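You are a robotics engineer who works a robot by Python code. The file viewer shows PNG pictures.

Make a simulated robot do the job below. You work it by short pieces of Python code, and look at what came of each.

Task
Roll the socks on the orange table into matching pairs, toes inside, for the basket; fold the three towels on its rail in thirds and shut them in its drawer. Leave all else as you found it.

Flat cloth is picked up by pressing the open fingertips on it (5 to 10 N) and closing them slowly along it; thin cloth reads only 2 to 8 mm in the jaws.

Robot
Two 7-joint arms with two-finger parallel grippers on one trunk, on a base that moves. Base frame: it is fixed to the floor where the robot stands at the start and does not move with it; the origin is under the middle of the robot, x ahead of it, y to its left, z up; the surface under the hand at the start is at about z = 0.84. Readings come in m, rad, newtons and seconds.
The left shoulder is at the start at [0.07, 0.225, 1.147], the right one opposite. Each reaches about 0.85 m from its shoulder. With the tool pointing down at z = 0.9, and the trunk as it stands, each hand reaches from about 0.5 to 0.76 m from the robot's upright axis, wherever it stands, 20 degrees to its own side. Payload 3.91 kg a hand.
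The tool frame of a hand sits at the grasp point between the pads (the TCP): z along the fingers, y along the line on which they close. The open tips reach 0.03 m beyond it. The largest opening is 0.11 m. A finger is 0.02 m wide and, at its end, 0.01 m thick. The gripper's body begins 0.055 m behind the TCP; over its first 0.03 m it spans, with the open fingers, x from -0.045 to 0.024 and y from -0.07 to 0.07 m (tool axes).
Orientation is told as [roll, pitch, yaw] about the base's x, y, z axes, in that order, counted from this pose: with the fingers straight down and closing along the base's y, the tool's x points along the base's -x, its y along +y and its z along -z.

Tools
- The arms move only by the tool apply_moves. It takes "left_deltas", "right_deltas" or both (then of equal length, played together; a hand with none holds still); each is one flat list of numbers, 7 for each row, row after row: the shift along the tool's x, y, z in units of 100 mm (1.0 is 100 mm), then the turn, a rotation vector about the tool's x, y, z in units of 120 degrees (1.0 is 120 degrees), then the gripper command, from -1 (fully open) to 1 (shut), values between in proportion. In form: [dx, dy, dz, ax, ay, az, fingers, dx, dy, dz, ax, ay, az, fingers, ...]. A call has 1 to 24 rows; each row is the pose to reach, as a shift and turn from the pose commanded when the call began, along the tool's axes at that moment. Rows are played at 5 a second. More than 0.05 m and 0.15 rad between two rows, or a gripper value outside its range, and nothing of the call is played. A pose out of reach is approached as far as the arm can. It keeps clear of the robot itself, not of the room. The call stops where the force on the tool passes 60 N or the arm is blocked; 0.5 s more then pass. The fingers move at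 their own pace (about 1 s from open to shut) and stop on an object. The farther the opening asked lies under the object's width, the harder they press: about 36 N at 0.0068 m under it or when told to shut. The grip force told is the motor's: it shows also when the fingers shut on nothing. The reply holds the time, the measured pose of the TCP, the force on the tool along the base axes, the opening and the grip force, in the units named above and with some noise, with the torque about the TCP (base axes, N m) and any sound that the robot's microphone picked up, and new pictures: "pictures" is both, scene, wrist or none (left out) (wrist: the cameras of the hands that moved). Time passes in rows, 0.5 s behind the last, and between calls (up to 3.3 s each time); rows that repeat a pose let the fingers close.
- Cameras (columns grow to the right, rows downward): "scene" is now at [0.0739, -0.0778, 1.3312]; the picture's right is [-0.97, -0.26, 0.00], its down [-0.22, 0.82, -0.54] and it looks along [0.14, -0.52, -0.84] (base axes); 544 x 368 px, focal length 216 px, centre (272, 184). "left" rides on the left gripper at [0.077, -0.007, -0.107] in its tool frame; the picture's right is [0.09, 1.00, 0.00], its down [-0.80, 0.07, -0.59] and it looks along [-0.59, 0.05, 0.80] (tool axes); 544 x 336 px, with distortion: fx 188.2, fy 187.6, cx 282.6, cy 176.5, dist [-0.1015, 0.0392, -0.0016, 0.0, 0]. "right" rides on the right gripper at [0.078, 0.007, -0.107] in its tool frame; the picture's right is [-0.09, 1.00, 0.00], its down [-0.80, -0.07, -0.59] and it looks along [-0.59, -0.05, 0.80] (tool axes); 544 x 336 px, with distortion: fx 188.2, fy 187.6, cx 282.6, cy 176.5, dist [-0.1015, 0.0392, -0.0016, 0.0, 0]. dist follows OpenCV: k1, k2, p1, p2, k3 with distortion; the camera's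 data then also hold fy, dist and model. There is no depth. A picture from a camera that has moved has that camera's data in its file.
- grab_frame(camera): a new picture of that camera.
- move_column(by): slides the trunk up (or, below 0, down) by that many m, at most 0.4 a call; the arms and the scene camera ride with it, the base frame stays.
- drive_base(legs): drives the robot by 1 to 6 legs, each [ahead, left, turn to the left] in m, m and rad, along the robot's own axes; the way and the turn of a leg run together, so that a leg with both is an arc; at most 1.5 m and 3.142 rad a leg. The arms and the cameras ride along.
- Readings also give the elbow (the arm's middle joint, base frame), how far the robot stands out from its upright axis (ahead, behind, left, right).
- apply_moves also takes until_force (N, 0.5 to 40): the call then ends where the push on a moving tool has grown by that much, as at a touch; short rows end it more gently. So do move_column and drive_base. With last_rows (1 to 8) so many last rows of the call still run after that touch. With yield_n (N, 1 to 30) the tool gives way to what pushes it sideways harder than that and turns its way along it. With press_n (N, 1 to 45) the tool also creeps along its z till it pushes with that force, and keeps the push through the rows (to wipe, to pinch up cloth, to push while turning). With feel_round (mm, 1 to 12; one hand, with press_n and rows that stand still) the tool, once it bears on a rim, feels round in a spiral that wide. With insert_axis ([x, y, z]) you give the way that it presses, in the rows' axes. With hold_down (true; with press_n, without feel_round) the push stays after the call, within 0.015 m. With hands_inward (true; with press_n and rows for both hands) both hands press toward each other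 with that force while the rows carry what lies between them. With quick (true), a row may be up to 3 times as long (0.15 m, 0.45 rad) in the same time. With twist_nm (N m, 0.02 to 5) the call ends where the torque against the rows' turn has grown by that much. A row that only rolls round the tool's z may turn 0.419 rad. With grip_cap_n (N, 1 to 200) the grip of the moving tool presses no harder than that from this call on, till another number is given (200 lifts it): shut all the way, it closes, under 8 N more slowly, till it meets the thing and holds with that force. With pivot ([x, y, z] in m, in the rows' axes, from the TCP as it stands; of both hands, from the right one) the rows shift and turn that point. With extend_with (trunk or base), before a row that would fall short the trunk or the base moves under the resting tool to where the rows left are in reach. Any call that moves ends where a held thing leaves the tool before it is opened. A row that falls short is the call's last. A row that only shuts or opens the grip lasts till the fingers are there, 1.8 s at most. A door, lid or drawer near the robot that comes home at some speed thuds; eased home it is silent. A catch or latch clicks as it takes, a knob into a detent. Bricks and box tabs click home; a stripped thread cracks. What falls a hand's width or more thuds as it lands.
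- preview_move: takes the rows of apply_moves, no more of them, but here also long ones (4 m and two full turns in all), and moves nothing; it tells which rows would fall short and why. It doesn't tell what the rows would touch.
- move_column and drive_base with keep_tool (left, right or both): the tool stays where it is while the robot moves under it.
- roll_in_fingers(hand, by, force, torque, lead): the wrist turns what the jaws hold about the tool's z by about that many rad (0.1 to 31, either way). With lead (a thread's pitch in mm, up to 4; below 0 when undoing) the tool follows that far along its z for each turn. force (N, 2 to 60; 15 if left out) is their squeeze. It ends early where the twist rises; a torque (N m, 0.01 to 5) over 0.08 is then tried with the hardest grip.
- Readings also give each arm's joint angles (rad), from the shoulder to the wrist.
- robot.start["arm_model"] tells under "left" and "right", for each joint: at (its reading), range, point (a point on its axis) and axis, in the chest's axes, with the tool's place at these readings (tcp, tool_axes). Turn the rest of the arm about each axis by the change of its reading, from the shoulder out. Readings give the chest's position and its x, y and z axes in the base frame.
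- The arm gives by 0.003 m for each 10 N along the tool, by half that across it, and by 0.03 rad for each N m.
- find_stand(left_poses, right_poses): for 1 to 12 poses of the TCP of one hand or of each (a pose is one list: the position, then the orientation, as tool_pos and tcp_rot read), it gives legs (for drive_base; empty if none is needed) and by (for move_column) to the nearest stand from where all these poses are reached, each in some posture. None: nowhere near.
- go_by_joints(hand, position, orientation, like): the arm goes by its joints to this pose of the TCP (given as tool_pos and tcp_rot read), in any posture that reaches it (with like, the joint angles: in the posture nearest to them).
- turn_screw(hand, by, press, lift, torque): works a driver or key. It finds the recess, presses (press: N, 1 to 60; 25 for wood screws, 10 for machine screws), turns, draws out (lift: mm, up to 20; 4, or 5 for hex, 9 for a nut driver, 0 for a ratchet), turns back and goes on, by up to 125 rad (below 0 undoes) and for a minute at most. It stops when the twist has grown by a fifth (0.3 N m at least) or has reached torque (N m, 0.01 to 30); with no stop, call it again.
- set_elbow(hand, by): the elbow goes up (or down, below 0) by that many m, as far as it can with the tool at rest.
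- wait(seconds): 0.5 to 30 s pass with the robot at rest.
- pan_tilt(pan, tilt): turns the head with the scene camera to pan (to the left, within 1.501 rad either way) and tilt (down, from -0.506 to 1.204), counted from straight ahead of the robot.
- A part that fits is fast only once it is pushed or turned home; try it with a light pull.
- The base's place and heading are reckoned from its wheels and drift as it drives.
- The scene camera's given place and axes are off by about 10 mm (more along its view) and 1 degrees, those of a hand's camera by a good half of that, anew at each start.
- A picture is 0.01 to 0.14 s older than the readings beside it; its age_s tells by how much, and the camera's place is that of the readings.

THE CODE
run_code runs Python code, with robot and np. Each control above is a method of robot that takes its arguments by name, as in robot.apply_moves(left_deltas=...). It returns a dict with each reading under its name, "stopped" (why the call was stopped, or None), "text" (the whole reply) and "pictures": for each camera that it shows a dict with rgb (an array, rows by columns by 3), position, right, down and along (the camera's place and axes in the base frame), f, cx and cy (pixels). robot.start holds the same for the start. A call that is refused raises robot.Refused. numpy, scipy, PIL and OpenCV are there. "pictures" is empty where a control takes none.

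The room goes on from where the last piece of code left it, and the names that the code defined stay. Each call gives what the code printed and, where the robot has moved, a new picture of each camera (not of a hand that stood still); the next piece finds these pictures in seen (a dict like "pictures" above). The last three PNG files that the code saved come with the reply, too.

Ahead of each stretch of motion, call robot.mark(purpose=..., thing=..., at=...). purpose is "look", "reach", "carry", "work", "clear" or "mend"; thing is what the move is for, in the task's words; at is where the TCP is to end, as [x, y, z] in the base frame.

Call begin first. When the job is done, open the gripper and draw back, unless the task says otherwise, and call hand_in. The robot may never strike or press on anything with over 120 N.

Request:
begin()

```text
The code runs in /workdir/runs/start0.
clock: 0.0
left_tool_pos: [0.3679, -0.0751, 0.9517]
left_tcp_rot: [0.0, 0.002, 0.0]
left_force: [0.0, 0.0, 0.0]
left_ft_torque: [0.0, 0.0, 0.0]
left_opening: 0.11
left_grip_force: 0.1
left_joint angles: [2.531, -0.162, -2.208, 1.881, -0.515, 0.684, -2.604]
left_elbow: [0.248, 0.161, 1.38]
right_tool_pos: [0.3035, -0.3244, 0.9308]
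right_tcp_rot: [0.0, 0.002, -0.002]
right_force: [0.0, 0.0, 0.0]
right_ft_torque: [0.0, 0.0, 0.0]
right_opening: 0.11
right_grip_force: 0.0
right_joint angles: [0.044, 1.92, 0.035, 2.454, -1.346, 0.276, 2.484]
right_elbow: [0.086, -0.507, 1.251]
trunk travel left (down, up): [-0.642, 0.298]
robot x, y, heading: [0.0013, -0.0038, -0.005]
stands out: [0.42, 0.26, 0.29, 0.59]
chest position: [0.0032, -0.0024, 1.1466]
chest axes: [[1.0, 0.0, -0.0028], [0.0, 1.0, 0.0021], [0.0028, -0.0021, 1.0]]
head pan, tilt: [-1.309, 1.002]
at 0 s; pictures: scene, right, left
```

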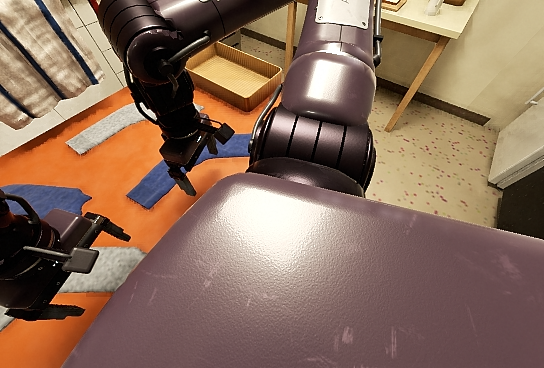

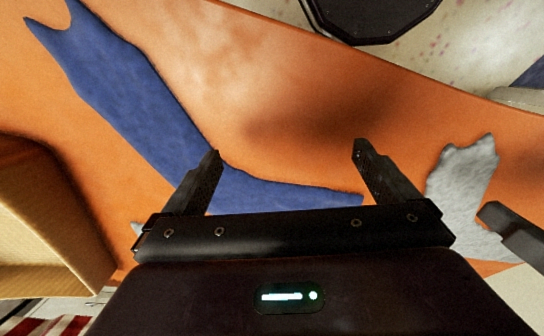

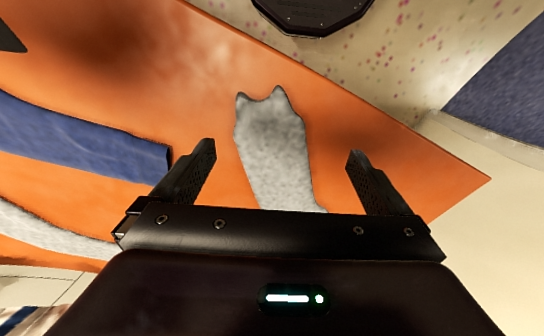

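```python
import json
from PIL import Image
s=robot.start
for k,v in s.items():
    if k=='pictures':
        for c,p in v.items():
            print(c,{a:(b if a!='rgb' else b.shape) for a,b in p.items()})
    else: print(k,':',v)
print([m for m in dir(robot) if not m.startswith('_')])
def up(p,name,f=2.5):
    im=Image.fromarray(p['rgb']); im=im.resize((int(im.width*f),int(im.height*f)),Image.LANCZOS); im.save(name)
for c in ['scene','left','right']:
    up(s['pictures'][c],f'{c}0.png')
```

```text
stopped : None
text : clock: 0.0
left_tool_pos: [0.3679, -0.0751, 0.9517]
left_tcp_rot: [0.0, 0.002, 0.0]
left_force: [0.0, 0.0, 0.0]
left_ft_torque: [0.0, 0.0, 0.0]
left_opening: 0.11
left_grip_force: 0.1
left_joint angles: [2.531, -0.162, -2.208, 1.881, -0.515, 0.684, -2.604]
left_elbow: [0.248, 0.161, 1.38]
right_tool_pos: [0.3035, -0.3244, 0.9308]
right_tcp_rot: [0.0, 0.002, -0.002]
right_force: [0.0, 0.0, 0.0]
right_ft_torque: [0.0, 0.0, 0.0]
right_opening: 0.11
right_grip_force: 0.0
right_joint angles: [0.044, 1.92, 0.035, 2.454, -1.346, 0.276, 2.484]
right_elbow: [0.086, -0.507, 1.251]
trunk travel left (down, up): [-0.642, 0.298]
robot x, y, heading: [0.0013, -0.0038, -0.005]
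stands out: [0.42, 0.26, 0.29, 0.59]
chest position: [0.0032, -0.0024, 1.1466]
chest axes: [[1.0, 0.0, -0.0028], [0.0, 1.0, 0.0021], [0.0028, -0.0021, 1.0]]
head pan, tilt: [-1.309, 1.002]
clock : 0.0
left_tool_pos : [0.3679, -0.0751, 0.9517]
left_tcp_rot : [0.0, 0.002, 0.0]
left_force : [0.0, 0.0, 0.0]
left_ft_torque : [0.0, 0.0, 0.0]
left_opening : 0.11
left_grip_force : 0.1
left_joint angles : [2.531, -0.162, -2.208, 1.881, -0.515, 0.684, -2.604]
left_elbow : [0.248, 0.161, 1.38]
right_tool_pos : [0.3035, -0.3244, 0.9308]
right_tcp_rot : [0.0, 0.002, -0.002]
right_force : [0.0, 0.0, 0.0]
right_ft_torque : [0.0, 0.0, 0.0]
right_opening : 0.11
right_grip_force : 0.0
right_joint angles : [0.044, 1.92, 0.035, 2.454, -1.346, 0.276, 2.484]
right_elbow : [0.086, -0.507, 1.251]
trunk travel left (down, up) : [-0.642, 0.298]
robot x, y, heading : [0.0013, -0.0038, -0.005]
stands out : [0.42, 0.26, 0.29, 0.59]
chest position : [0.0032, -0.0024, 1.1466]
chest axes : [[1.0, 0.0, -0.0028], [0.0, 1.0, 0.0021], [0.0028, -0.0021, 1.0]]
head pan, tilt : [-1.309, 1.002]
scene {'position': array([ 0.0739, -0.0778,  1.3312]), 'right': array([-0.9658, -0.2592,  0.0021]), 'down': array([-0.2199,  0.8152, -0.5359]), 'along': array([ 0.1371, -0.518 , -0.8443]), 'f': 215.5, 'cx': 272.0, 'cy': 184.0, 'age_s': 0.032, 'rgb': (368, 544, 3)}
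right {'position': array([ 0.2265, -0.3161,  1.0384]), 'right': array([8.950e-02, 9.959e-01, 4.000e-04]), 'down': array([ 0.8014, -0.0722,  0.5938]), 'along': array([ 0.5914, -0.0529, -0.8046]), 'f': 188.2, 'cx': 282.6, 'cy': 176.5, 'fy': 187.6, 'dist': array([-0.1015,  0.0392, -0.0016,  0.    ,  0.    ]), 'model': 'radial', 'age_s': 0.047, 'rgb': (336, 544, 3)}
left {'position': array([ 0.2905, -0.0819,  1.0587]), 'right': array([-8.740e-02,  9.962e-01,  9.000e-04]), 'down': array([0.8012, 0.0698, 0.5943]), 'along': array([ 0.5919,  0.0527, -0.8043]), 'f': 188.2, 'cx': 282.6, 'cy': 176.5, 'fy': 187.6, 'dist': array([-0.1015,  0.0392, -0.0016,  0.    ,  0.    ]), 'model': 'radial', 'age_s': 0.035, 'rgb': (336, 544, 3)}
arm_model : {'left': {'at': [2.53125, -0.16284, -2.20871, 1.88094, -0.51452, 0.68365, -2.60351], 'range': [[-1.15192, 2.96706], [-0.40143, 2.56563], [-2.56563, 2.56563], [0.03491, 2.51327], [-1.46608, 1.46608], [-2.00713, 2.00713], [-3.00197, 3.00197]], 'point': [[0.0668, 0.1574, 0.0], [0.0668, 0.2274, -0.0001], [0.1175, 0.213, 0.0728], [0.2441, 0.1635, 0.2341], [0.3209, -0.0459, 0.0555], [0.3618, -0.0704, -0.0024], [0.362, -0.0706, -0.0573]], 'axis': [[0.0, -1.0, 0.0021], [-0.821, 0.0012, 0.5709], [-0.5633, 0.1604, -0.8105], [0.7147, 0.5868, -0.3806], [-0.663, 0.395, -0.6359], [0.5125, 0.8587, -0.001], [-0.0043, 0.0038, 1.0]], 'slides': [False, False, False, False, False, False, False], 'tcp': [0.3626, -0.0711, -0.1923], 'tool_axes': [[-1.0, 0.0, -0.0043], [0.0, 1.0, -0.0038], [0.0043, -0.0038, -1.0]]}, 'right': {'at': [0.04294, 1.91934, 0.03403, 2.45358, -1.3453, 0.27646, 2.48448], 'range': [[-1.15192, 2.96706], [-0.40143, 2.56563], [-2.56563, 2.56563], [0.03491, 2.51327], [-1.46608, 1.46608], [-2.00713, 2.00713], [-3.00197, 3.00197]], 'point': [[0.0668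, -0.1526, 0.0007], [0.0668, -0.2226, 0.0009], [0.0654, -0.3071, 0.0317], [0.082, -0.5041, 0.1053], [0.2811, -0.3069, 0.0494], [0.2976, -0.3197, -0.0226], [0.2978, -0.3199, -0.0776]], 'axis': [[0.0, -1.0, 0.0021], [-0.999, -0.0001, -0.0458], [-0.0156, -0.9392, 0.3431], [-0.0771, 0.3433, 0.9361], [0.7601, -0.5873, 0.278], [0.6116, 0.7912, -0.0009], [0.0036, -0.0039, -1.0]], 'slides': [False, False, False, False, False, False, False], 'tcp': [0.2983, -0.3205, -0.2126], 'tool_axes': [[-1.0, 0.0009, -0.0036], [0.0009, 1.0, -0.0039], [0.0036, -0.0039, -1.0]]}}
['Refused', 'start']
at 0 s; pictures: scene0.png, left0.png, right0.png
```

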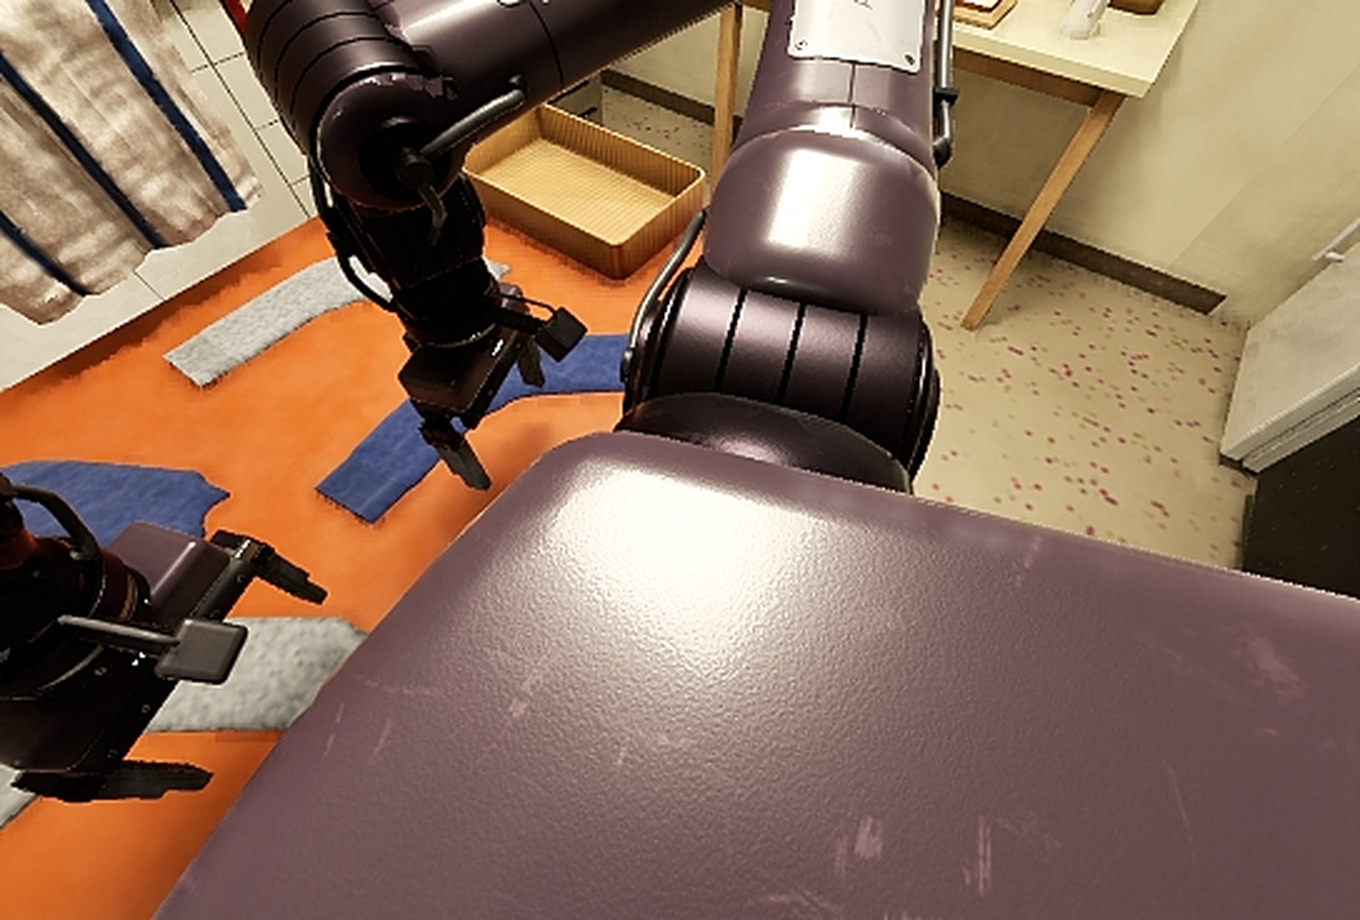

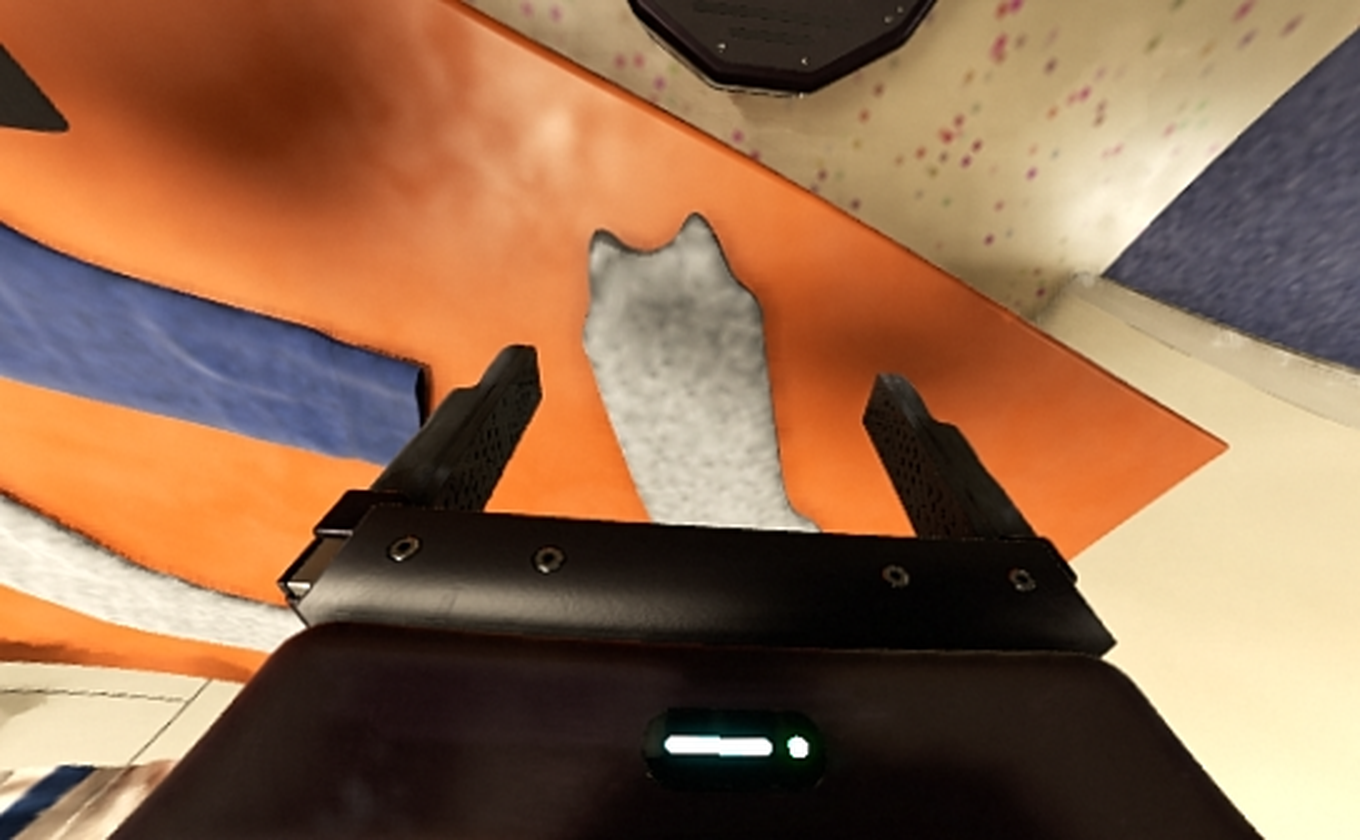

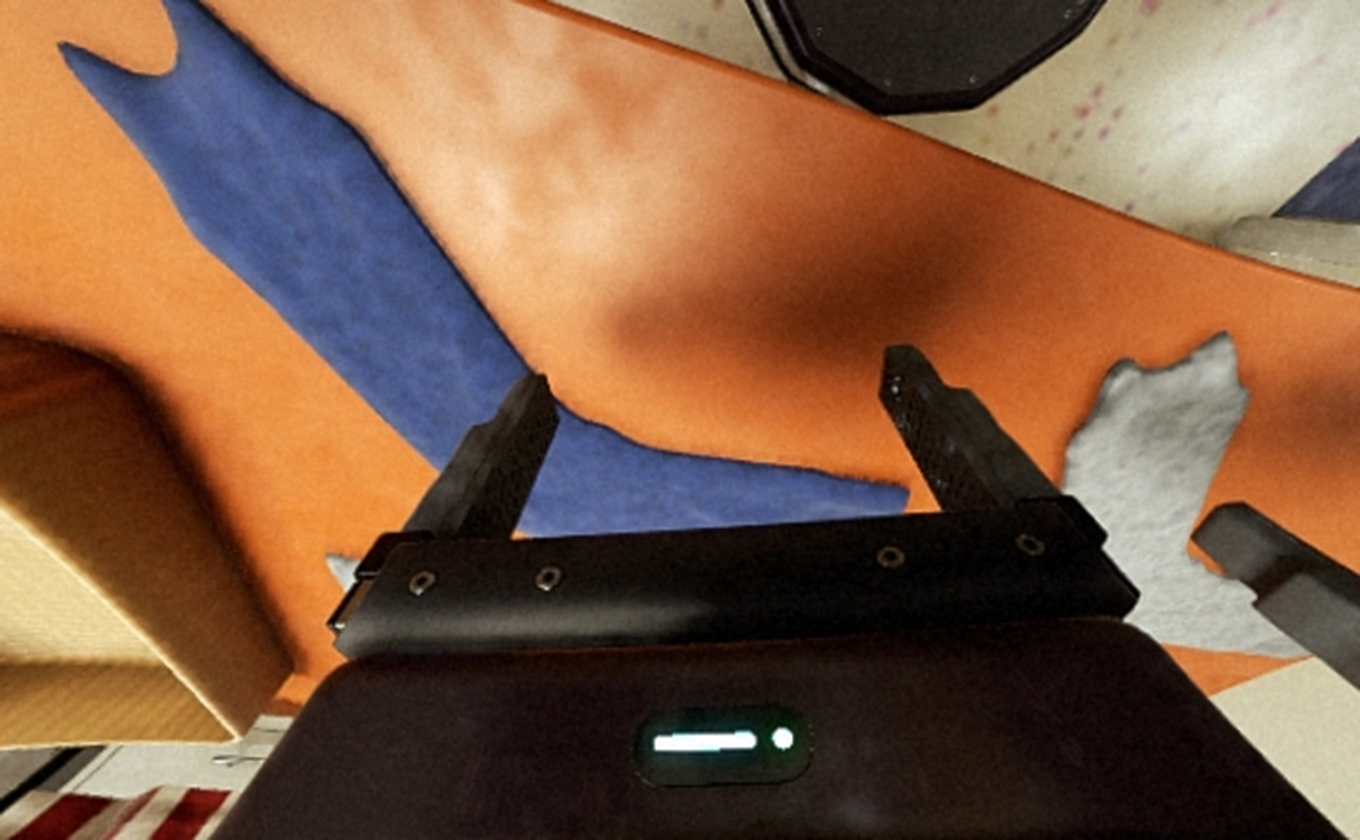

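```python
robot.mark(purpose="look",thing="orange table with socks and towels",at=[0.3679,-0.0751,0.9517])
r=robot.pan_tilt(pan=-0.45,tilt=0.7)
print(r['text'])
P={}
P['s1']=r['pictures']['scene']
up(P['s1'],'a.png')
print({a:b for a,b in P['s1'].items() if a!='rgb'})
```

```text
clock: 1.6
left_tool_pos: [0.3677, -0.0755, 0.9521]
left_tcp_rot: [0.002, 0.002, 0.0]
left_force: [-0.1, 0.5, 0.0]
left_ft_torque: [-0.12, 0.0, 0.02]
left_opening: 0.11
left_grip_force: 0.1
left_joint angles: [2.532, -0.164, -2.208, 1.88, -0.515, 0.686, -2.602]
left_elbow: [0.248, 0.16, 1.38]
right_tool_pos: [0.3035, -0.3246, 0.9309]
right_tcp_rot: [0.002, 0.003, -0.002]
right_force: [0.3, 0.0, 0.1]
right_ft_torque: [0.01, 0.04, -0.01]
right_opening: 0.11
right_grip_force: 0.1
right_joint angles: [0.045, 1.918, 0.031, 2.452, -1.346, 0.278, 2.482]
right_elbow: [0.085, -0.507, 1.25]
trunk travel left (down, up): [-0.642, 0.298]
robot x, y, heading: [0.0013, -0.0038, -0.005]
stands out: [0.42, 0.26, 0.29, 0.59]
chest position: [0.0032, -0.0024, 1.1466]
chest axes: [[1.0, 0.0, -0.0028], [0.0, 1.0, 0.0021], [0.0028, -0.0021, 1.0]]
head pan, tilt: [-0.45, 0.698]
{'position': array([ 0.1408, -0.0449,  1.3577]), 'right': array([-4.359e-01, -9.000e-01, -7.000e-04]), 'down': array([-0.5808,  0.2819, -0.7637]), 'along': array([ 0.6875, -0.3325, -0.6456]), 'f': 215.5, 'cx': 272.0, 'cy': 184.0, 'age_s': 0.029}
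at 2 s; pictures: scene, a.png
```

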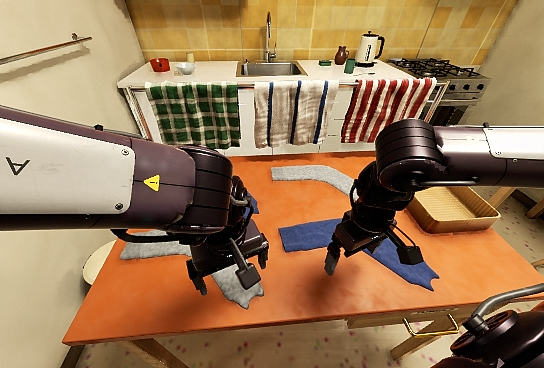

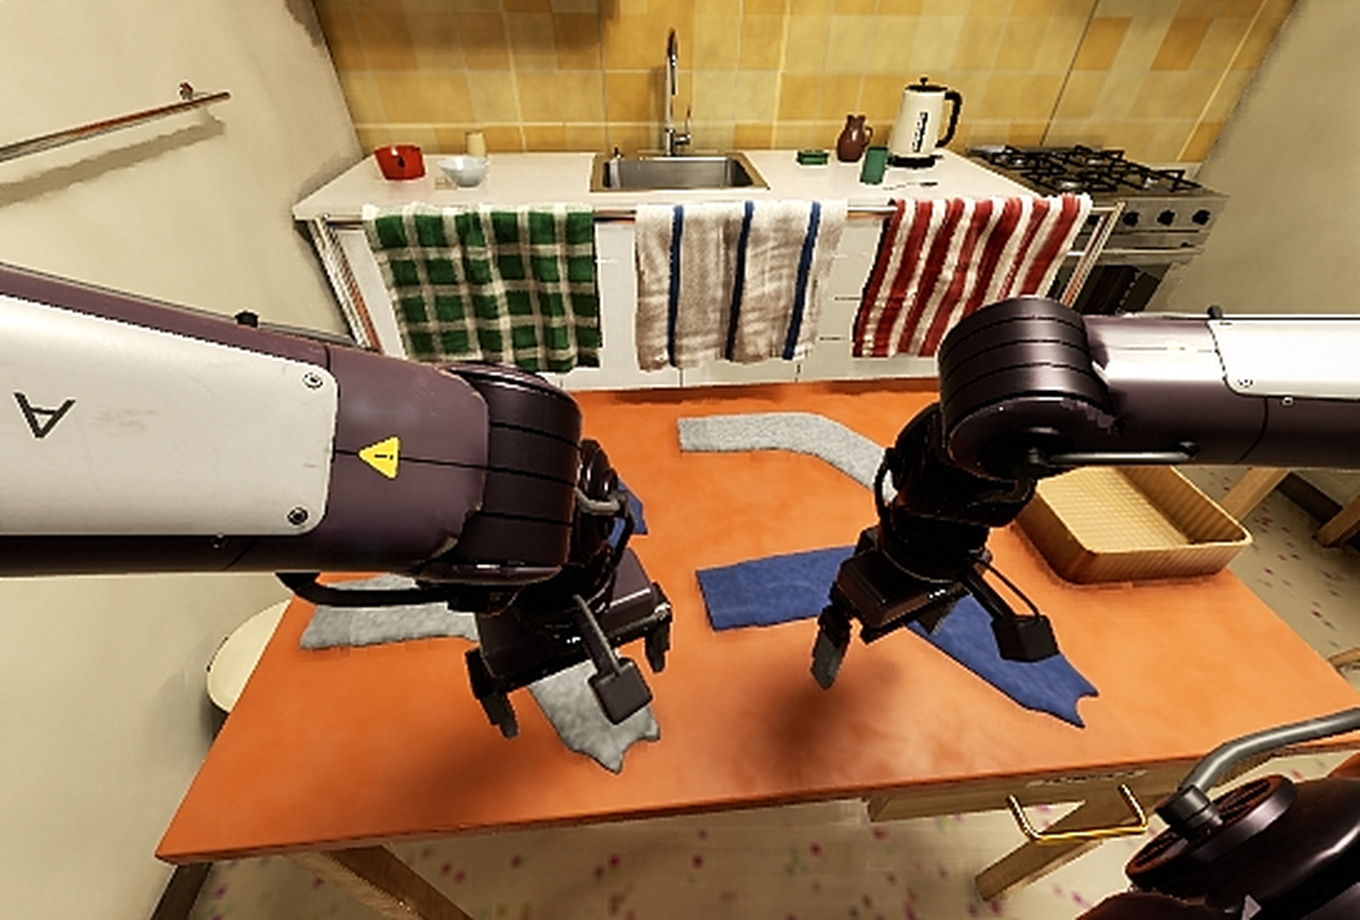

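```python
import cv2
from scipy.spatial.transform import Rotation as Rot
np.set_printoptions(precision=4,suppress=True,linewidth=160)
def KD(p):
    K=np.array([[p['f'],0,p['cx']],[0,p.get('fy',p['f']),p['cy']],[0,0,1.]])
    D=np.array(p['dist'],float) if 'dist' in p else np.zeros(5)
    return K,D
def Rc(p):
    R=np.array([p['right'],p['down'],p['along']],float).T
    u,_,vt=np.linalg.svd(R); return u@vt
def ray(p,u,v):
    K,D=KD(p)
    xy=cv2.undistortPointsIter(np.array([[[u,v]]],float),K,D,None,None,(3,50,1e-8))[0,0]
    d=Rc(p)@np.array([xy[0],xy[1],1]); return d/np.linalg.norm(d)
def onz(p,u,v,z=0.84):
    d=ray(p,u,v); o=np.array(p['position']); return o+d*(z-o[2])/d[2]
def proj(p,X):
    X=np.atleast_2d(np.array(X,float)); K,D=KD(p)
    c=(X-np.array(p['position']))@Rc(p)
    x=c[:,0]/c[:,2]; y=c[:,1]/c[:,2]; r2=x*x+y*y
    k=1+D[0]*r2+D[1]*r2*r2+D[4]*r2**3
    xd=x*k+2*D[2]*x*y+D[3]*(r2+2*x*x); yd=y*k+D[2]*(r2+2*y*y)+2*D[3]*x*y
    uv=np.stack([K[0,0]*xd+K[0,2],K[1,1]*yd+K[1,2]],1)
    uv[c[:,2]<=0.005]=-1e4
    return uv
def tri(obs):
    A=np.zeros((3,3));b=np.zeros(3)
    for p,u,v in obs:
        d=ray(p,u,v);M=np.eye(3)-np.outer(d,d);A+=M;b+=M@np.array(p['position'])
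    X=np.linalg.solve(A,b)
    return X,[np.round(proj(p,X)[0]-[u,v],1) for p,u,v in obs]
p=P['s1']
for n,(u,v) in dict(FL=(155,856),F1=(700,802),F2=(1200,752),B1=(570,391),B2=(930,379),L1=(292,598),R1=(1245,572),R2=(1355,700)).items():
    print(n,onz(p,u/2.5-0.3,v/2.5-0.3))
pl=s['pictures']['left'];pr=s['pictures']['right']
print('FL corner from left',onz(pl,1228/2.5,446/2.5), onz(pl,450/2.5,0),onz(pl,1070/2.5,555/2.5))
print('from right',onz(pr,530/2.5,0),onz(pr,1355/2.5,290/2.5))
print(tri([(p,155/2.5,856/2.5),(pl,1228/2.5,446/2.5)]))
print(tri([(p,619/2.5,773/2.5),(pl,696/2.5,212/2.5),(pr,1227/2.5,331/2.5)]))
print(tri([(p,1083/2.5,727/2.5),(pr,180/2.5,-10/2.5)]))
print(tri([(p,1098/2.5,693/2.5),(pr,58/2.5,42/2.5)]))
```

```text
FL [0.4358 0.2784 0.84  ]
F1 [ 0.2802 -0.1302  0.84  ]
F2 [ 0.118  -0.5569  0.84  ]
B1 [ 0.9481 -0.2192  0.84  ]
B2 [ 0.7014 -0.8181  0.84  ]
L1 [0.6674 0.1948 0.84  ]
R1 [ 0.2123 -0.8284  0.84  ]
R2 [ 0.0799 -0.7454  0.84  ]
FL corner from left [0.4277 0.2577 0.84  ] [ 0.2656 -0.1751  0.84  ] [0.5349 0.2155 0.84  ]
from right [ 0.1916 -0.3698  0.84  ] [ 0.3166 -0.0395  0.84  ]
(array([0.4427, 0.289 , 0.821 ]), [array([0. , 1.4]), array([-0.5,  1.5])])
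(array([ 0.3295, -0.0797,  0.8413]), [array([ 1.4, -0.4]), array([2.9, 1. ]), array([-0.1, -0.1])])
(array([ 0.1794, -0.4945,  0.822 ]), [array([-0.9,  0.5]), array([-5. , -1.3])])
(array([ 0.1935, -0.535 ,  0.8296]), [array([-0.2,  0.4]), array([-1.9,  0.3])])
at 2 s; pictures: none, as the robot has not moved
```

```python
from PIL import ImageDraw
TH=-0.365
def Rz(t): return np.array([[np.cos(t),-np.sin(t),0],[np.sin(t),np.cos(t),0],[0,0,1.]])
def W(a,b=None,z=None):
    v=np.array(a,float) if b is None else np.array([a,b,z],float)
    return v@Rz(TH).T
def T(x): return np.array(x,float)@Rz(TH)
def top(p,name=None,z=0.835,a=(0.2,1.05),b=(-0.8,0.5),res=0.001,grid=0.1,pts=None):
    A=np.arange(a[1],a[0],-res);B=np.arange(b[1],b[0],-res)
    BB,AA=np.meshgrid(B,A)
    X=W(np.stack([AA.ravel(),BB.ravel(),np.full(AA.size,z)],1))
    uv=proj(p,X).astype(np.float32)-0.5
    im=cv2.remap(p['rgb'],uv[:,0].reshape(AA.shape),uv[:,1].reshape(AA.shape),cv2.INTER_CUBIC)
    I=Image.fromarray(im)
    if grid:
        d=ImageDraw.Draw(I,'RGBA')
        for g in np.arange(np.ceil(a[0]/grid)*grid,a[1],grid):
            y=(a[1]-g)/res;d.line([(0,y),(I.width,y)],fill=(255,255,255,70));d.text((2,y),f'{g:.2f}',fill=(0,255,255,255))
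        for g in np.arange(np.ceil(b[0]/grid)*grid,b[1],grid):
            x=(b[1]-g)/res;d.line([(x,0),(x,I.height)],fill=(255,255,255,70));d.text((x+2,2),f'{g:.2f}',fill=(0,255,255,255))
        for q in (pts or []):
            x=(b[1]-q[1])/res;y=(a[1]-q[0])/res;d.ellipse([x-3,y-3,x+3,y+3],fill=(0,255,0,255))
    if name: I.save(name)
    return I
top(P['s1'],'a.png');top(s['pictures']['scene'],'b.png')
I1=top(pl,res=0.002);I2=top(pr,res=0.002)
I=Image.new('RGB',(I1.width*2,I1.height));I.paste(I1,(0,0));I.paste(I2,(I1.width,0));I.save('c.png')
```

```text
at 2 s; pictures: a.png, b.png, c.png
```

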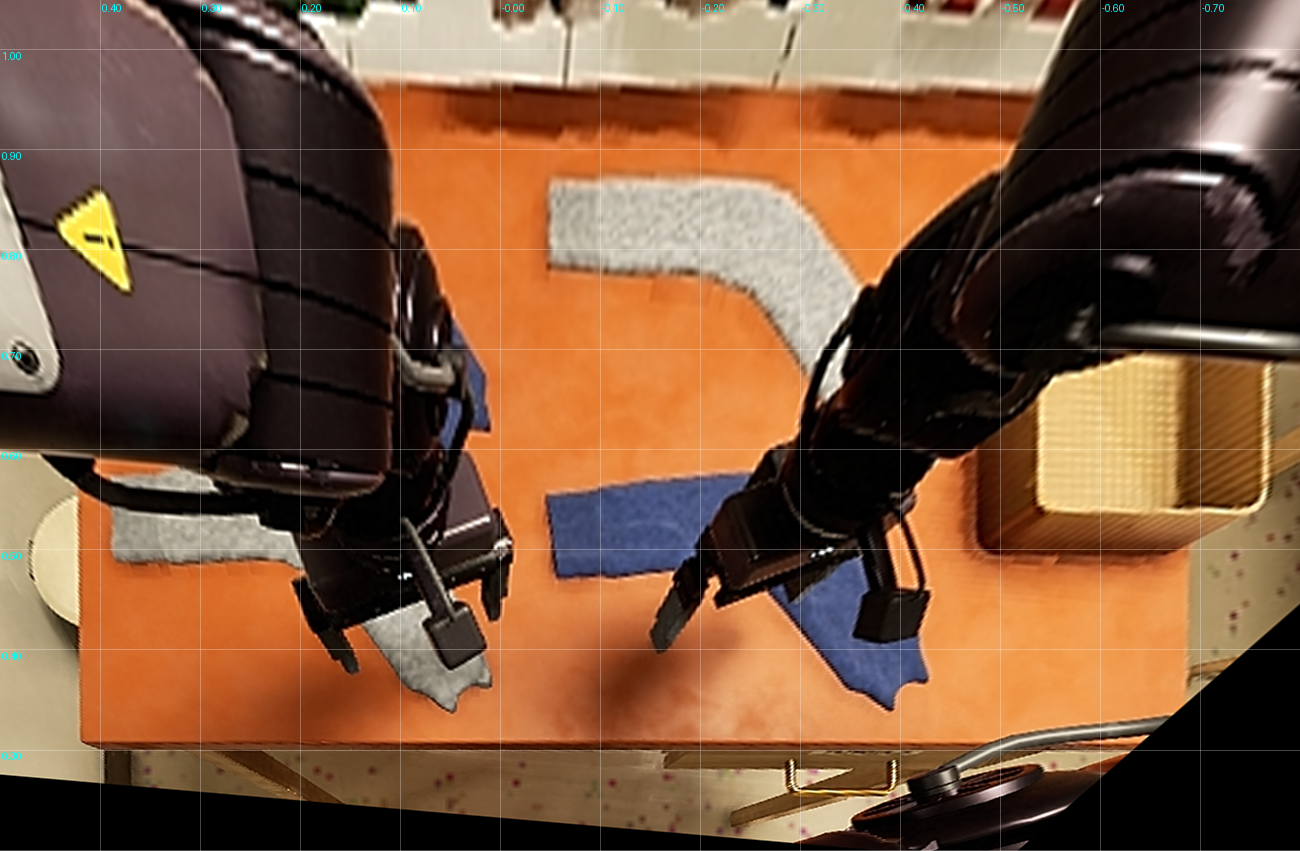

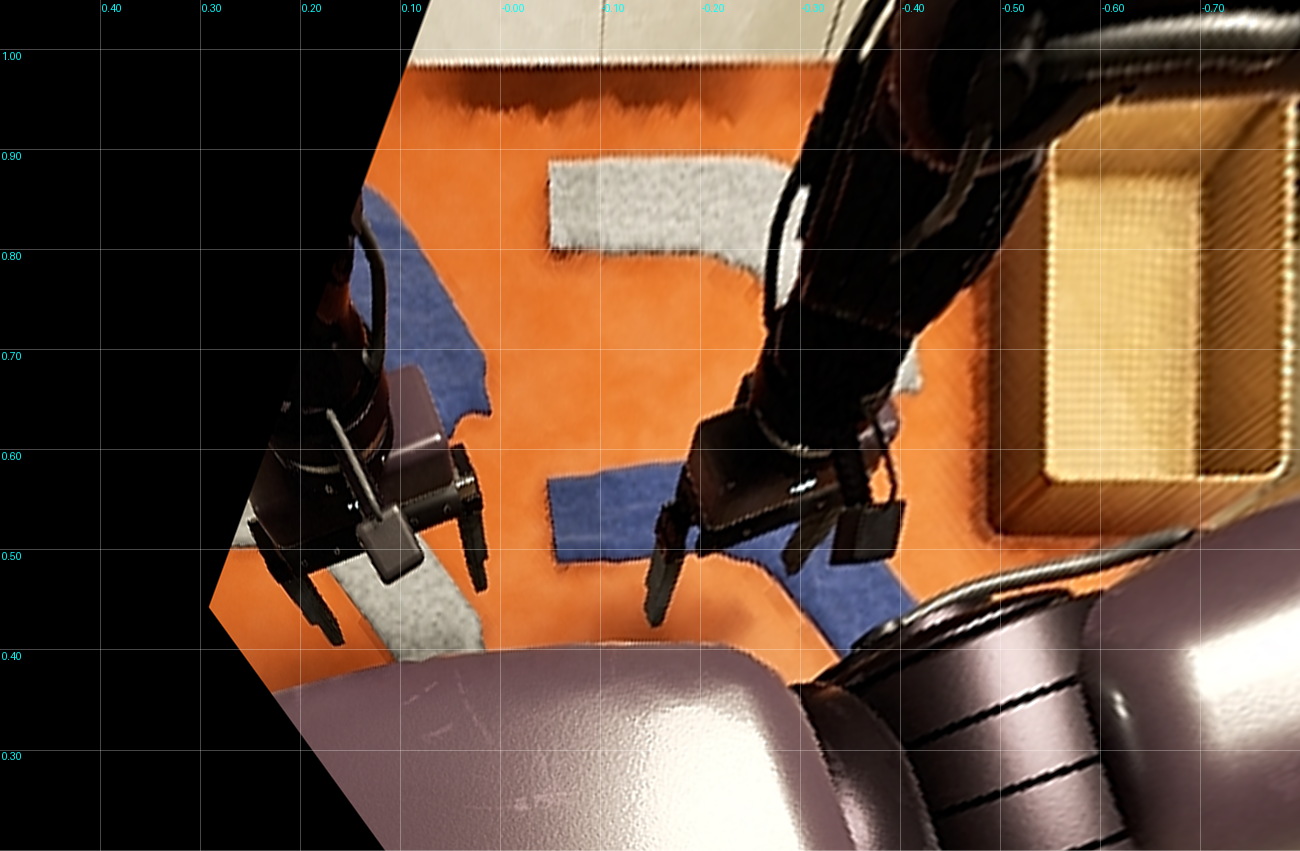

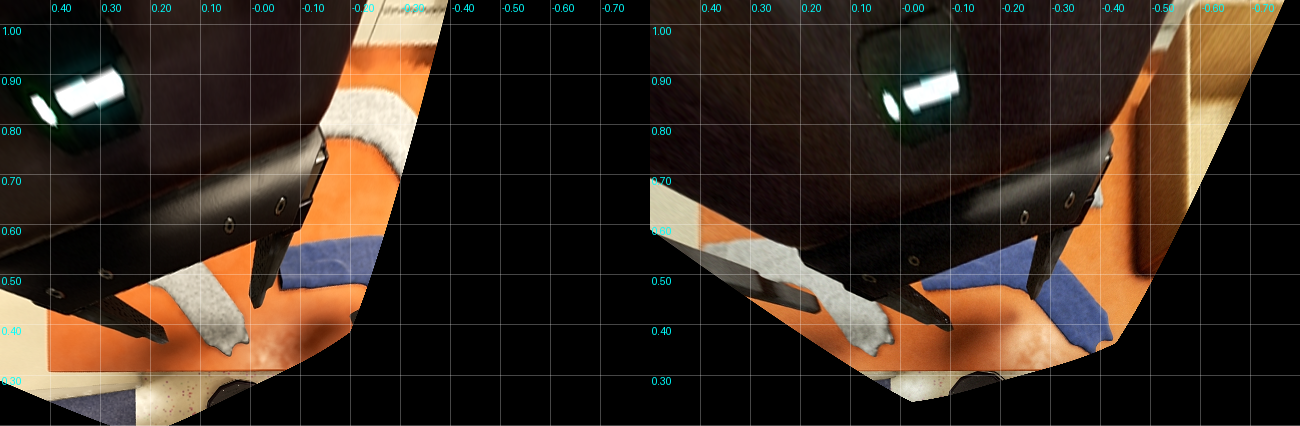

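```python
from scipy.optimize import least_squares
from scipy.spatial.transform import Slerp
R0=np.diag([-1.,1,-1])
def rpy2R(e): return Rot.from_euler('xyz',e).as_matrix()@R0
def R2rpy(R): return Rot.from_matrix(R@R0.T).as_euler('xyz')
AM=s['arm_model']
def rod(a,t):
    K=np.array([[0,-a[2],a[1]],[a[2],0,-a[0]],[-a[1],a[0],0]]);return np.eye(3)+np.sin(t)*K+(1-np.cos(t))*K@K
MD={}
for h in AM:
    m=AM[h];ax=np.array(m['axis']);ax/=np.linalg.norm(ax,axis=1)[:,None]
    MD[h]=dict(at=np.array(m['at']),ax=ax,pt=np.array(m['point']),tcp=np.array(m['tcp']),R=Rot.from_matrix(np.array(m['tool_axes']).T).as_matrix(),rg=np.array(m['range']))
def fk(h,q):
    m=MD[h];R=np.eye(3);t=np.zeros(3);pts=[]
    for i in range(7):
        pts.append(R@m['pt'][i]+t)
        Ri=rod(m['ax'][i],q[i]-m['at'][i]);t=t+R@(m['pt'][i]-Ri@m['pt'][i]);R=R@Ri
    return R@m['tcp']+t,R@m['R'],np.array(pts)
def ik(h,p,R,q0,w=0.002,qn=None):
    m=MD[h];qn=q0 if qn is None else qn
    def f(q):
        a,B,_=fk(h,q)
        return np.r_[a-p,0.3*Rot.from_matrix(B@R.T).as_rotvec(),w*(q-qn)]
    lo,hi=m['rg'][:,0]+0.03,m['rg'][:,1]-0.03
    o=least_squares(f,np.clip(q0,lo+1e-4,hi-1e-4),bounds=(lo,hi),max_nfev=60)
    return o.x,np.linalg.norm(o.fun[:6])
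ST=dict(r)
def upd(r):
    global ST
    for k,v in r.items():
        if k!='pictures': ST[k]=v
    return r
def pose(h):  # in the table frame
    return T(ST[h+'_tool_pos']),Rz(-TH)@rpy2R(ST[h+'_tcp_rot'])
def base():
    x,y,t=ST['robot x, y, heading'];v=T([x,y,0]);return np.array([v[0],v[1],t-TH])
def brief():
    print('t',ST['clock'],'stopped',ST['stopped'],'base',base(),'chest z',ST['chest position'][2])
    for h in ['left','right']:
        p,R=pose(h)
        print(h,p,'rpy',np.round(np.degrees(R2rpy(R)),1),'F',np.round(T(ST[h+'_force']),1),'open',ST[h+'_opening'],'grip',ST[h+'_grip_force'],'q',ST[h+'_joint angles'],'elb',np.round(T(ST[h+'_elbow']),2))
    for l in ST['text'].split('\n'):
        k=l.split(':')[0]
        if not(k.startswith('left_') or k.startswith('right_') or k in('clock','trunk travel left (down, up)','robot x, y, heading','stands out','chest position','chest axes','head pan, tilt')): print('  >>',l)
def Rt(yaw=0,pitch=0,roll=0):  # table-frame orientation, degrees; pitch<0 tips the fingers forward
    return rpy2R(np.radians([roll,pitch,yaw]))
brief()
for h in AM: print(fk(h,np.array(r[h+'_joint angles']))[0])
p=P['s1']
for n,(u,v,z) in dict(skirt1=(185,918,0),skirt2=(212,865,0),cab1=(680,388,0.1),stove=(1160,318,0.1),bin=(208,680,0.4),leg=(985,895,0),legR=(1325,545,0)).items():
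    print(n,T(onz(p,u/2.5,v/2.5,z)))
p0=s['pictures']['scene']
print('towel corner',[ (T(x[0]),x[1]) for x in [tri([(p,788/2.5,360/2.5),(p0,238/2.5,208/2.5)])]])
print('towel corner',[ (T(x[0]),x[1]) for x in [tri([(p,673/2.5,367/2.5),(p0,85/2.5,295/2.5)])]])
print('basket',[ (T(x[0]),x[1]) for x in [tri([(p,1090/2.5,553/2.5),(p0,620/2.5,245/2.5)])]])
for (u,v) in [(330,213),(620,211),(870,208),(1115,207)]:
    d=T(ray(p,u/2.5,v/2.5));o=T(p['position']);print('rail if a=0.94',o+d*(0.94-o[0])/d[0])
for (u,v) in [(410,360),(600,368),(640,370),(810,358),(855,356)]:
    d=T(ray(p,u/2.5,v/2.5));o=T(p['position']);print('hem if a=0.93',o+d*(0.93-o[0])/d[0])
print(T(onz(p0,400/2.5*2.5,129,0)),T(onz(p0,490,125,0)))
```

```text
t 1.6 stopped None base [ 0.0026 -0.0031  0.36  ] chest z 1.1466
left [0.3704 0.0607 0.9521] rpy [ 0.1  0.1 20.9] F [-0.3  0.4  0. ] open 0.11 grip 0.1 q [2.532, -0.164, -2.208, 1.88, -0.515, 0.686, -2.602] elb [0.17 0.24 1.38]
right [ 0.3994 -0.1949  0.9309] rpy [ 0.1  0.2 20.8] F [0.3 0.1 0.1] open 0.11 grip 0.1 q [0.045, 1.918, 0.031, 2.452, -1.346, 0.278, 2.482] elb [ 0.26 -0.44  1.25]
[ 0.3623 -0.0713 -0.1921]
[ 0.2981 -0.3207 -0.2128]
skirt1 [0.455  0.9502 0.    ]
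skirt2 [0.5396 0.9465 0.    ]
cab1 [ 2.1071 -0.1598  0.1   ]
stove [ 2.5612 -2.7269  0.1   ]
bin [0.7216 0.8396 0.4   ]
leg [ 0.355  -0.6197  0.    ]
legR [ 1.1328 -2.2031  0.    ]
towel corner [(array([ 0.7913, -0.2   ,  0.9856]), [array([ 1., -1.]), array([-0.1,  1.8])])]
towel corner [(array([ 0.8154, -0.0416,  0.9676]), [array([ 0.7, -0.7]), array([-0.1,  1.5])])]
basket [(array([ 0.4643, -0.4356,  0.941 ]), [array([ 2.1, -1.4]), array([-0.5,  2. ])])]
rail if a=0.94 [0.94   0.405  1.1474]
rail if a=0.94 [0.94   0.0231 1.1406]
rail if a=0.94 [ 0.94   -0.3318  1.1359]
rail if a=0.94 [ 0.94   -0.7063  1.1284]
hem if a=0.93 [0.93   0.3674 0.931 ]
hem if a=0.93 [0.93   0.0731 0.9015]
hem if a=0.93 [0.93   0.0078 0.8944]
hem if a=0.93 [ 0.93   -0.2787  0.9027]
hem if a=0.93 [ 0.93   -0.3565  0.9027]
[ 0.0191 -1.8516  0.    ] [-0.6118 -2.3731  0.    ]
at 2 s; pictures: none, as the robot has not moved
```

```python
from scipy.interpolate import PchipInterpolator
GR={'left':0.11,'right':0.11}   # commanded openings
def gcmd(w): return float(np.clip(1-2*w/0.11,-1,1))
def ang(A,B): return np.linalg.norm(Rot.from_matrix(A.T@B).as_rotvec())
def plan(wp,step=0.04,astep=0.13,n=None,start=None):
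    # wp: {hand:[(pos,R,opening),...]}, None keeps the former value
    full={}
    for h,l in wp.items():
        p,R=pose(h) if not start else start[h][:2]
        cur=[np.array(p),R,GR[h] if not start else start[h][2]];f=[list(cur)]
        for w in l:
            for i in range(3):
                if w is not None and i<len(w) and w[i] is not None: cur[i]=np.array(w[i],float) if i<2 else w[i]
            f.append(list(cur))
        full[h]=f
    m=len(next(iter(full.values())))-1
    N=[max(1,(n[i] if n and n[i] else 1),*[int(np.ceil(max(np.linalg.norm(f[i+1][0]-f[i][0])/step,ang(f[i][1],f[i+1][1])/astep)-1e-6)) for f in full.values()]) for i in range(m)]
    while True:
        K=np.r_[0,np.cumsum(N)];t=np.arange(K[-1]+1);out={};bad=None
        for h,f in full.items():
            Pp=PchipInterpolator(K,np.array([w[0] for w in f]))(t)
            Rr=Slerp(K,Rot.from_matrix(np.array([w[1] for w in f])))(t).as_matrix()
            G=np.interp(t,K,[w[2] for w in f])
            d=np.linalg.norm(np.diff(Pp,axis=0),axis=1)
            if d.max()>0.0485: bad=np.searchsorted(K,np.argmax(d),side='right')-1
            out[h]=[(Pp[i],Rr[i],G[i]) for i in range(1,len(t))]
        if bad is None: return out
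        N[bad]+=1
def rows(h,seq,ref=None):
    p0,Rr=ref or pose(h);o=[]
    for p,R,g in seq:
        o+=list((Rr.T@(p-p0))/0.1)+list(Rot.from_matrix(Rr.T@R).as_rotvec()/(2*np.pi/3))+[gcmd(g)]
    return [float(x) for x in o]
def play(pl_,**kw):
    n=len(next(iter(pl_.values())));k=int(np.ceil(n/24));cuts=np.linspace(0,n,k+1).round().astype(int)
    for i in range(k):
        a={h+'_deltas':rows(h,q[cuts[i]:cuts[i+1]]) for h,q in pl_.items()}
        r=upd(robot.apply_moves(**a,**kw))
        for h,q in pl_.items(): GR[h]=q[cuts[i+1]-1][2]
        if r['stopped']:
            print('STOP in chunk',i,'of',k,r['stopped']);break
    return r
def prev(pl_):
    n=len(next(iter(pl_.values())));idx=np.unique(np.linspace(0,n-1,min(n,24)).round().astype(int))
    r=robot.preview_move(**{h+'_deltas':rows(h,[q[i] for i in idx]) for h,q in pl_.items()});print(n,'rows;',r['text'])
def go(L=None,R=None,step=0.04,astep=0.13,n=None,pv=False,**kw):
    wp={h:l for h,l in (('left',L),('right',R)) if l is not None}
    pl_=plan(wp,step,astep,n)
    if pv: return prev(pl_)
    return play(pl_,**kw)
def mark(purpose,thing,at): robot.mark(purpose=purpose,thing=thing,at=[float(x) for x in W(at)])
def toChest(p,R,b=None,cz=None):
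    b=base() if b is None else b;cz=ST['chest position'][2] if cz is None else cz
    M=Rz(-b[2]);return M@(np.array(p)-[b[0],b[1],cz])-np.array([0.004,0,0]),M@R
def reach(h,p,R,b=None,cz=None,tries=6,q0=None):
    pc,Rc_=toChest(p,R,b,cz);best=None;rng=np.random.default_rng(0)
    for i in range(tries):
        qq=np.array(ST[h+'_joint angles'] if q0 is None else q0) if i==0 else rng.uniform(*MD[h]['rg'].T)
        q,e=ik(h,pc,Rc_,qq,w=0.0005)
        if best is None or e<best[1]-1e-3: best=(q,e)
        if e<0.002: break
    return best
for b in [(0.12,-0.15,0),(0.08,-0.15,0)]:
  for cz in [1.147,1.22]:
    print(b,cz)
    for h,p,R in [('left',(0.825,-0.085,0.865),Rt(0)),('left',(0.825,-0.085,0.95),Rt(0)),('right',(0.675,-0.36,0.865),Rt(52))]:
        print(h,reach(h,p,R,b,cz))
for b in [(0.0,0.15,0),(-0.08,0.15,0)]:
  for cz in [1.147,1.22]:
    print(b,cz)
    for h,p,R in [('left',(0.53,0.355,0.87),Rt(0)),('right',(0.39,0.07,0.87),Rt(52)),('right',(0.45,0.07,1.0),Rt(52))]:
        print(h,reach(h,p,R,b,cz))
```

```text
(0.12, -0.15, 0) 1.147
left (array([ 1.6395, -0.2269, -2.5356,  0.3709, -1.0553,  0.8953,  2.4238]), np.float64(0.033975329732343545))
left (array([ 1.8076, -0.218 , -2.5356,  0.4427, -1.1493,  0.9837,  2.3822]), np.float64(0.036183352290977924))
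right (array([ 2.0904,  0.3939, -2.5356,  1.5117, -0.8454,  0.5198,  1.738 ]), np.float64(3.698300422834362e-05))
(0.12, -0.15, 0) 1.22
left (array([ 1.471 , -0.2487,  2.5356,  0.2593,  0.9411,  0.8644, -1.973 ]), np.float64(0.03801310170067566))
left (array([ 1.6632, -0.2261, -2.5356,  0.3809, -1.0699,  0.9083,  2.4177]), np.float64(0.03370853035421174))
right (array([ 1.9122,  0.3735, -2.5356,  1.4296, -0.7719,  0.4238,  1.7366]), np.float64(4.217164889790635e-06))
(0.08, -0.15, 0) 1.147
left (array([ 1.6249, -0.2119, -2.5356,  0.3398, -0.9836,  0.8748,  2.4468]), np.float64(0.06283750412637375))
left (array([ 1.783 , -0.2047, -2.5356,  0.4029, -1.0721,  0.9584,  2.4114]), np.float64(0.06423882388102717))
right (array([ 2.0114,  0.3112, -2.5356,  1.2991, -0.8603,  0.6111,  1.668 ]), np.float64(4.6518853821835944e-05))
(0.08, -0.15, 0) 1.22
left (array([ 1.4636, -0.2374,  2.5356,  0.2368,  0.8681,  0.8477, -2.0276]), np.float64(0.06723916468730816))
left (array([ 1.6472, -0.2113, -2.5356,  0.3486, -0.9973,  0.8871,  2.4416]), np.float64(0.06248251172327215))
right (array([ 1.8412,  0.2909, -2.5356,  1.2137, -0.7853,  0.5289,  1.6744]), np.float64(4.015960306697768e-06))
(0.0, 0.15, 0) 1.147
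left (array([ 2.1472,  0.4166, -2.5356,  1.6336, -0.8409,  0.4819,  2.7081]), np.float64(5.006628631976737e-06))
right (array([ 2.2041,  0.3053, -2.3212,  2.0852, -0.8331,  0.2919,  2.32  ]), np.float64(2.8148641534794762e-05))
right (array([ 2.6425,  0.1335, -2.5356,  1.9268, -0.5405,  0.7806,  2.3378]), np.float64(4.319764830747091e-06))
(0.0, 0.15, 0) 1.22
left (array([ 1.9404,  0.4237, -2.4903,  1.5476, -0.8187,  0.353 ,  2.672 ]), np.float64(6.593322395308689e-06))
right (array([ 2.1256,  0.1095, -2.5356,  2.0128, -0.5693,  0.1923,  2.3812]), np.float64(4.944848308463864e-06))
right (array([ 2.4506,  0.1316, -2.5303,  1.929 , -0.5657,  0.5887,  2.3277]), np.float64(6.064901107018583e-06))
(-0.08, 0.15, 0) 1.147
left (array([ 1.9889,  0.2571, -2.5356,  1.2112, -0.8751,  0.6588,  2.5618]), np.float64(4.804576576878207e-06))
right (array([ 2.1568,  0.2234, -2.3888,  1.7948, -0.8052,  0.425 ,  2.1605]), np.float64(7.4048418611182415e-06))
right (array([ 2.4442,  0.0798, -2.5356,  1.588 , -0.6853,  0.8597,  2.1293]), np.float64(3.961315287958233e-06))
(-0.08, 0.15, 0) 1.22
left (array([ 1.8222,  0.2394, -2.5356,  1.1275, -0.8021,  0.578 ,  2.5705]), np.float64(4.831405845972015e-06))
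right (array([ 1.9592,  0.1996, -2.4059,  1.7086, -0.7807,  0.2874,  2.124 ]), np.float64(2.436794959964105e-05))
right (array([ 2.2711,  0.1034, -2.505 ,  1.5883, -0.7117,  0.6859,  2.1156]), np.float64(1.5648225675951254e-05))
at 2 s; pictures: none, as the robot has not moved
```

```python
for z in [0.1,0.2,0.3]:
    print(z,[np.round(onz(pl,u/2.5,v/2.5,z)[:2],3) for u,v in [(630,0),(648,38),(718,88),(803,93),(905,42),(935,0)]])
    print(z,[np.round(onz(pr,u/2.5,v/2.5,z)[:2],3) for u,v in [(745,0),(785,75),(880,113),(970,108),(1080,42),(1105,0)]])
p=P['s1']
for z in [0.3,0.5,0.7]: print('left leg',z,T(onz(p,440/2.5,918/2.5,z)),T(onz(p,340/2.5,850/2.5,z)))
print(robot.find_stand(left_poses=[list(W(0.825,0.355,0.87))+[0,-0.3,TH]],right_poses=[list(W(0.66,0.06,0.87))+[0,0,TH+0.9]])['text'])
for b in [(0.10,0.12,0),(0.08,0.12,0)]:
    for h,p,R in [('left',(0.825,0.355,0.865),Rt(0,-20)),('left',(0.8,0.355,0.95),Rt(0,-20)),('right',(0.66,0.06,0.865),Rt(52))]:
        print(h,reach(h,p,R,b))
```

```text
0.1 [array([ 0.158, -0.212]), array([ 0.202, -0.183]), array([ 0.259, -0.064]), array([0.252, 0.079]), array([0.168, 0.23 ]), array([0.115, 0.26 ])]
0.1 [array([ 0.092, -0.245]), array([ 0.19 , -0.184]), array([ 0.255, -0.024]), array([0.258, 0.129]), array([0.187, 0.282]), array([0.144, 0.297])]
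0.2 [array([ 0.172, -0.198]), array([ 0.211, -0.172]), array([ 0.262, -0.066]), array([0.256, 0.062]), array([0.181, 0.198]), array([0.134, 0.224])]
0.2 [array([ 0.106, -0.253]), array([ 0.194, -0.198]), array([ 0.252, -0.055]), array([0.254, 0.082]), array([0.191, 0.218]), array([0.153, 0.232])]
0.3 [array([ 0.186, -0.185]), array([ 0.22 , -0.162]), array([ 0.266, -0.068]), array([0.26 , 0.046]), array([0.194, 0.165]), array([0.152, 0.189])]
0.3 [array([ 0.12, -0.26]), array([ 0.198, -0.213]), array([ 0.249, -0.086]), array([0.251, 0.034]), array([0.195, 0.154]), array([0.162, 0.166])]
left leg 0.3 [0.3538 0.3566 0.3   ] [0.4562 0.5417 0.3   ]
left leg 0.5 [0.3148 0.2907 0.5   ] [0.3978 0.4408 0.5   ]
left leg 0.7 [0.2758 0.2249 0.7   ] [0.3395 0.34   0.7   ]
legs: [[0.3, -0.075, 0.0], [0.0, 0.0, -0.262]]
by: 0.2
left (array([ 1.7789,  0.2799, -2.3599,  0.8583, -0.8114,  0.3851,  2.3599]), np.float64(5.863162154884095e-06))
left (array([ 2.0395,  0.3408, -2.4363,  1.1036, -0.8462,  0.4447,  2.4511]), np.float64(1.174851558996476e-05))
right (array([ 2.0735,  0.0006, -2.5356,  1.3845, -0.6772,  0.6554,  2.1016]), np.float64(4.0361440479187135e-06))
left (array([ 1.7046,  0.1927, -2.3601,  0.6444, -0.835 ,  0.4688,  2.2935]), np.float64(1.702252608077018e-05))
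left (array([ 1.9981,  0.2694, -2.4838,  0.9703, -0.8123,  0.5253,  2.4465]), np.float64(5.157621363622833e-06))
right (array([ 2.0269, -0.0208, -2.5356,  1.2744, -0.7116,  0.6955,  2.044 ]), np.float64(3.929904575055602e-06))
at 2 s; pictures: scene
```

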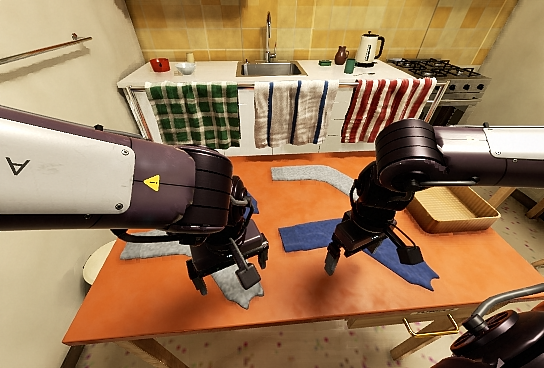

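```python
def leg(a,b,t=0.0):
    c=base();d=Rz(-c[2])[:2,:2]@(np.array([a,b])-c[:2]);th=t-c[2]
    if abs(th)>1e-3:
        V=np.array([[np.sin(th)/th,-(1-np.cos(th))/th],[(1-np.cos(th))/th,np.sin(th)/th]]);d=np.linalg.solve(V,d)
    return [float(d[0]),float(d[1]),float(th)]
def drive(a,b,t=0.0,**kw): return upd(robot.drive_base(legs=[leg(a,b,t)],**kw))
mark('reach','far blue sock',[0.467,0.05,0.952])
r=drive(0.10,0.12);brief()
P['s2']=r['pictures']['scene']
r=upd(robot.pan_tilt(pan=0.0,tilt=0.8));P['s3']=r['pictures']['scene']
up(P['s3'],'a.png');top(P['s3'],'b.png')
```

```text
t 3.5 stopped None base [0.0992 0.1232 0.009 ] chest z 1.1466
left [0.4675 0.0539 0.9515] rpy [0.  0.2 0.4] F [ 0.1  0.  -0.9] open 0.11 grip 0.1 q [2.531, -0.162, -2.21, 1.88, -0.515, 0.686, -2.604] elb [0.34 0.29 1.38]
right [ 0.4048 -0.1961  0.9308] rpy [0.  0.2 0.3] F [ 1.2 -1.  -0.3] open 0.11 grip 0.2 q [0.042, 1.92, 0.035, 2.452, -1.346, 0.278, 2.484] elb [ 0.19 -0.38  1.25]
at 5 s; pictures: scene, right, left, a.png, b.png
```

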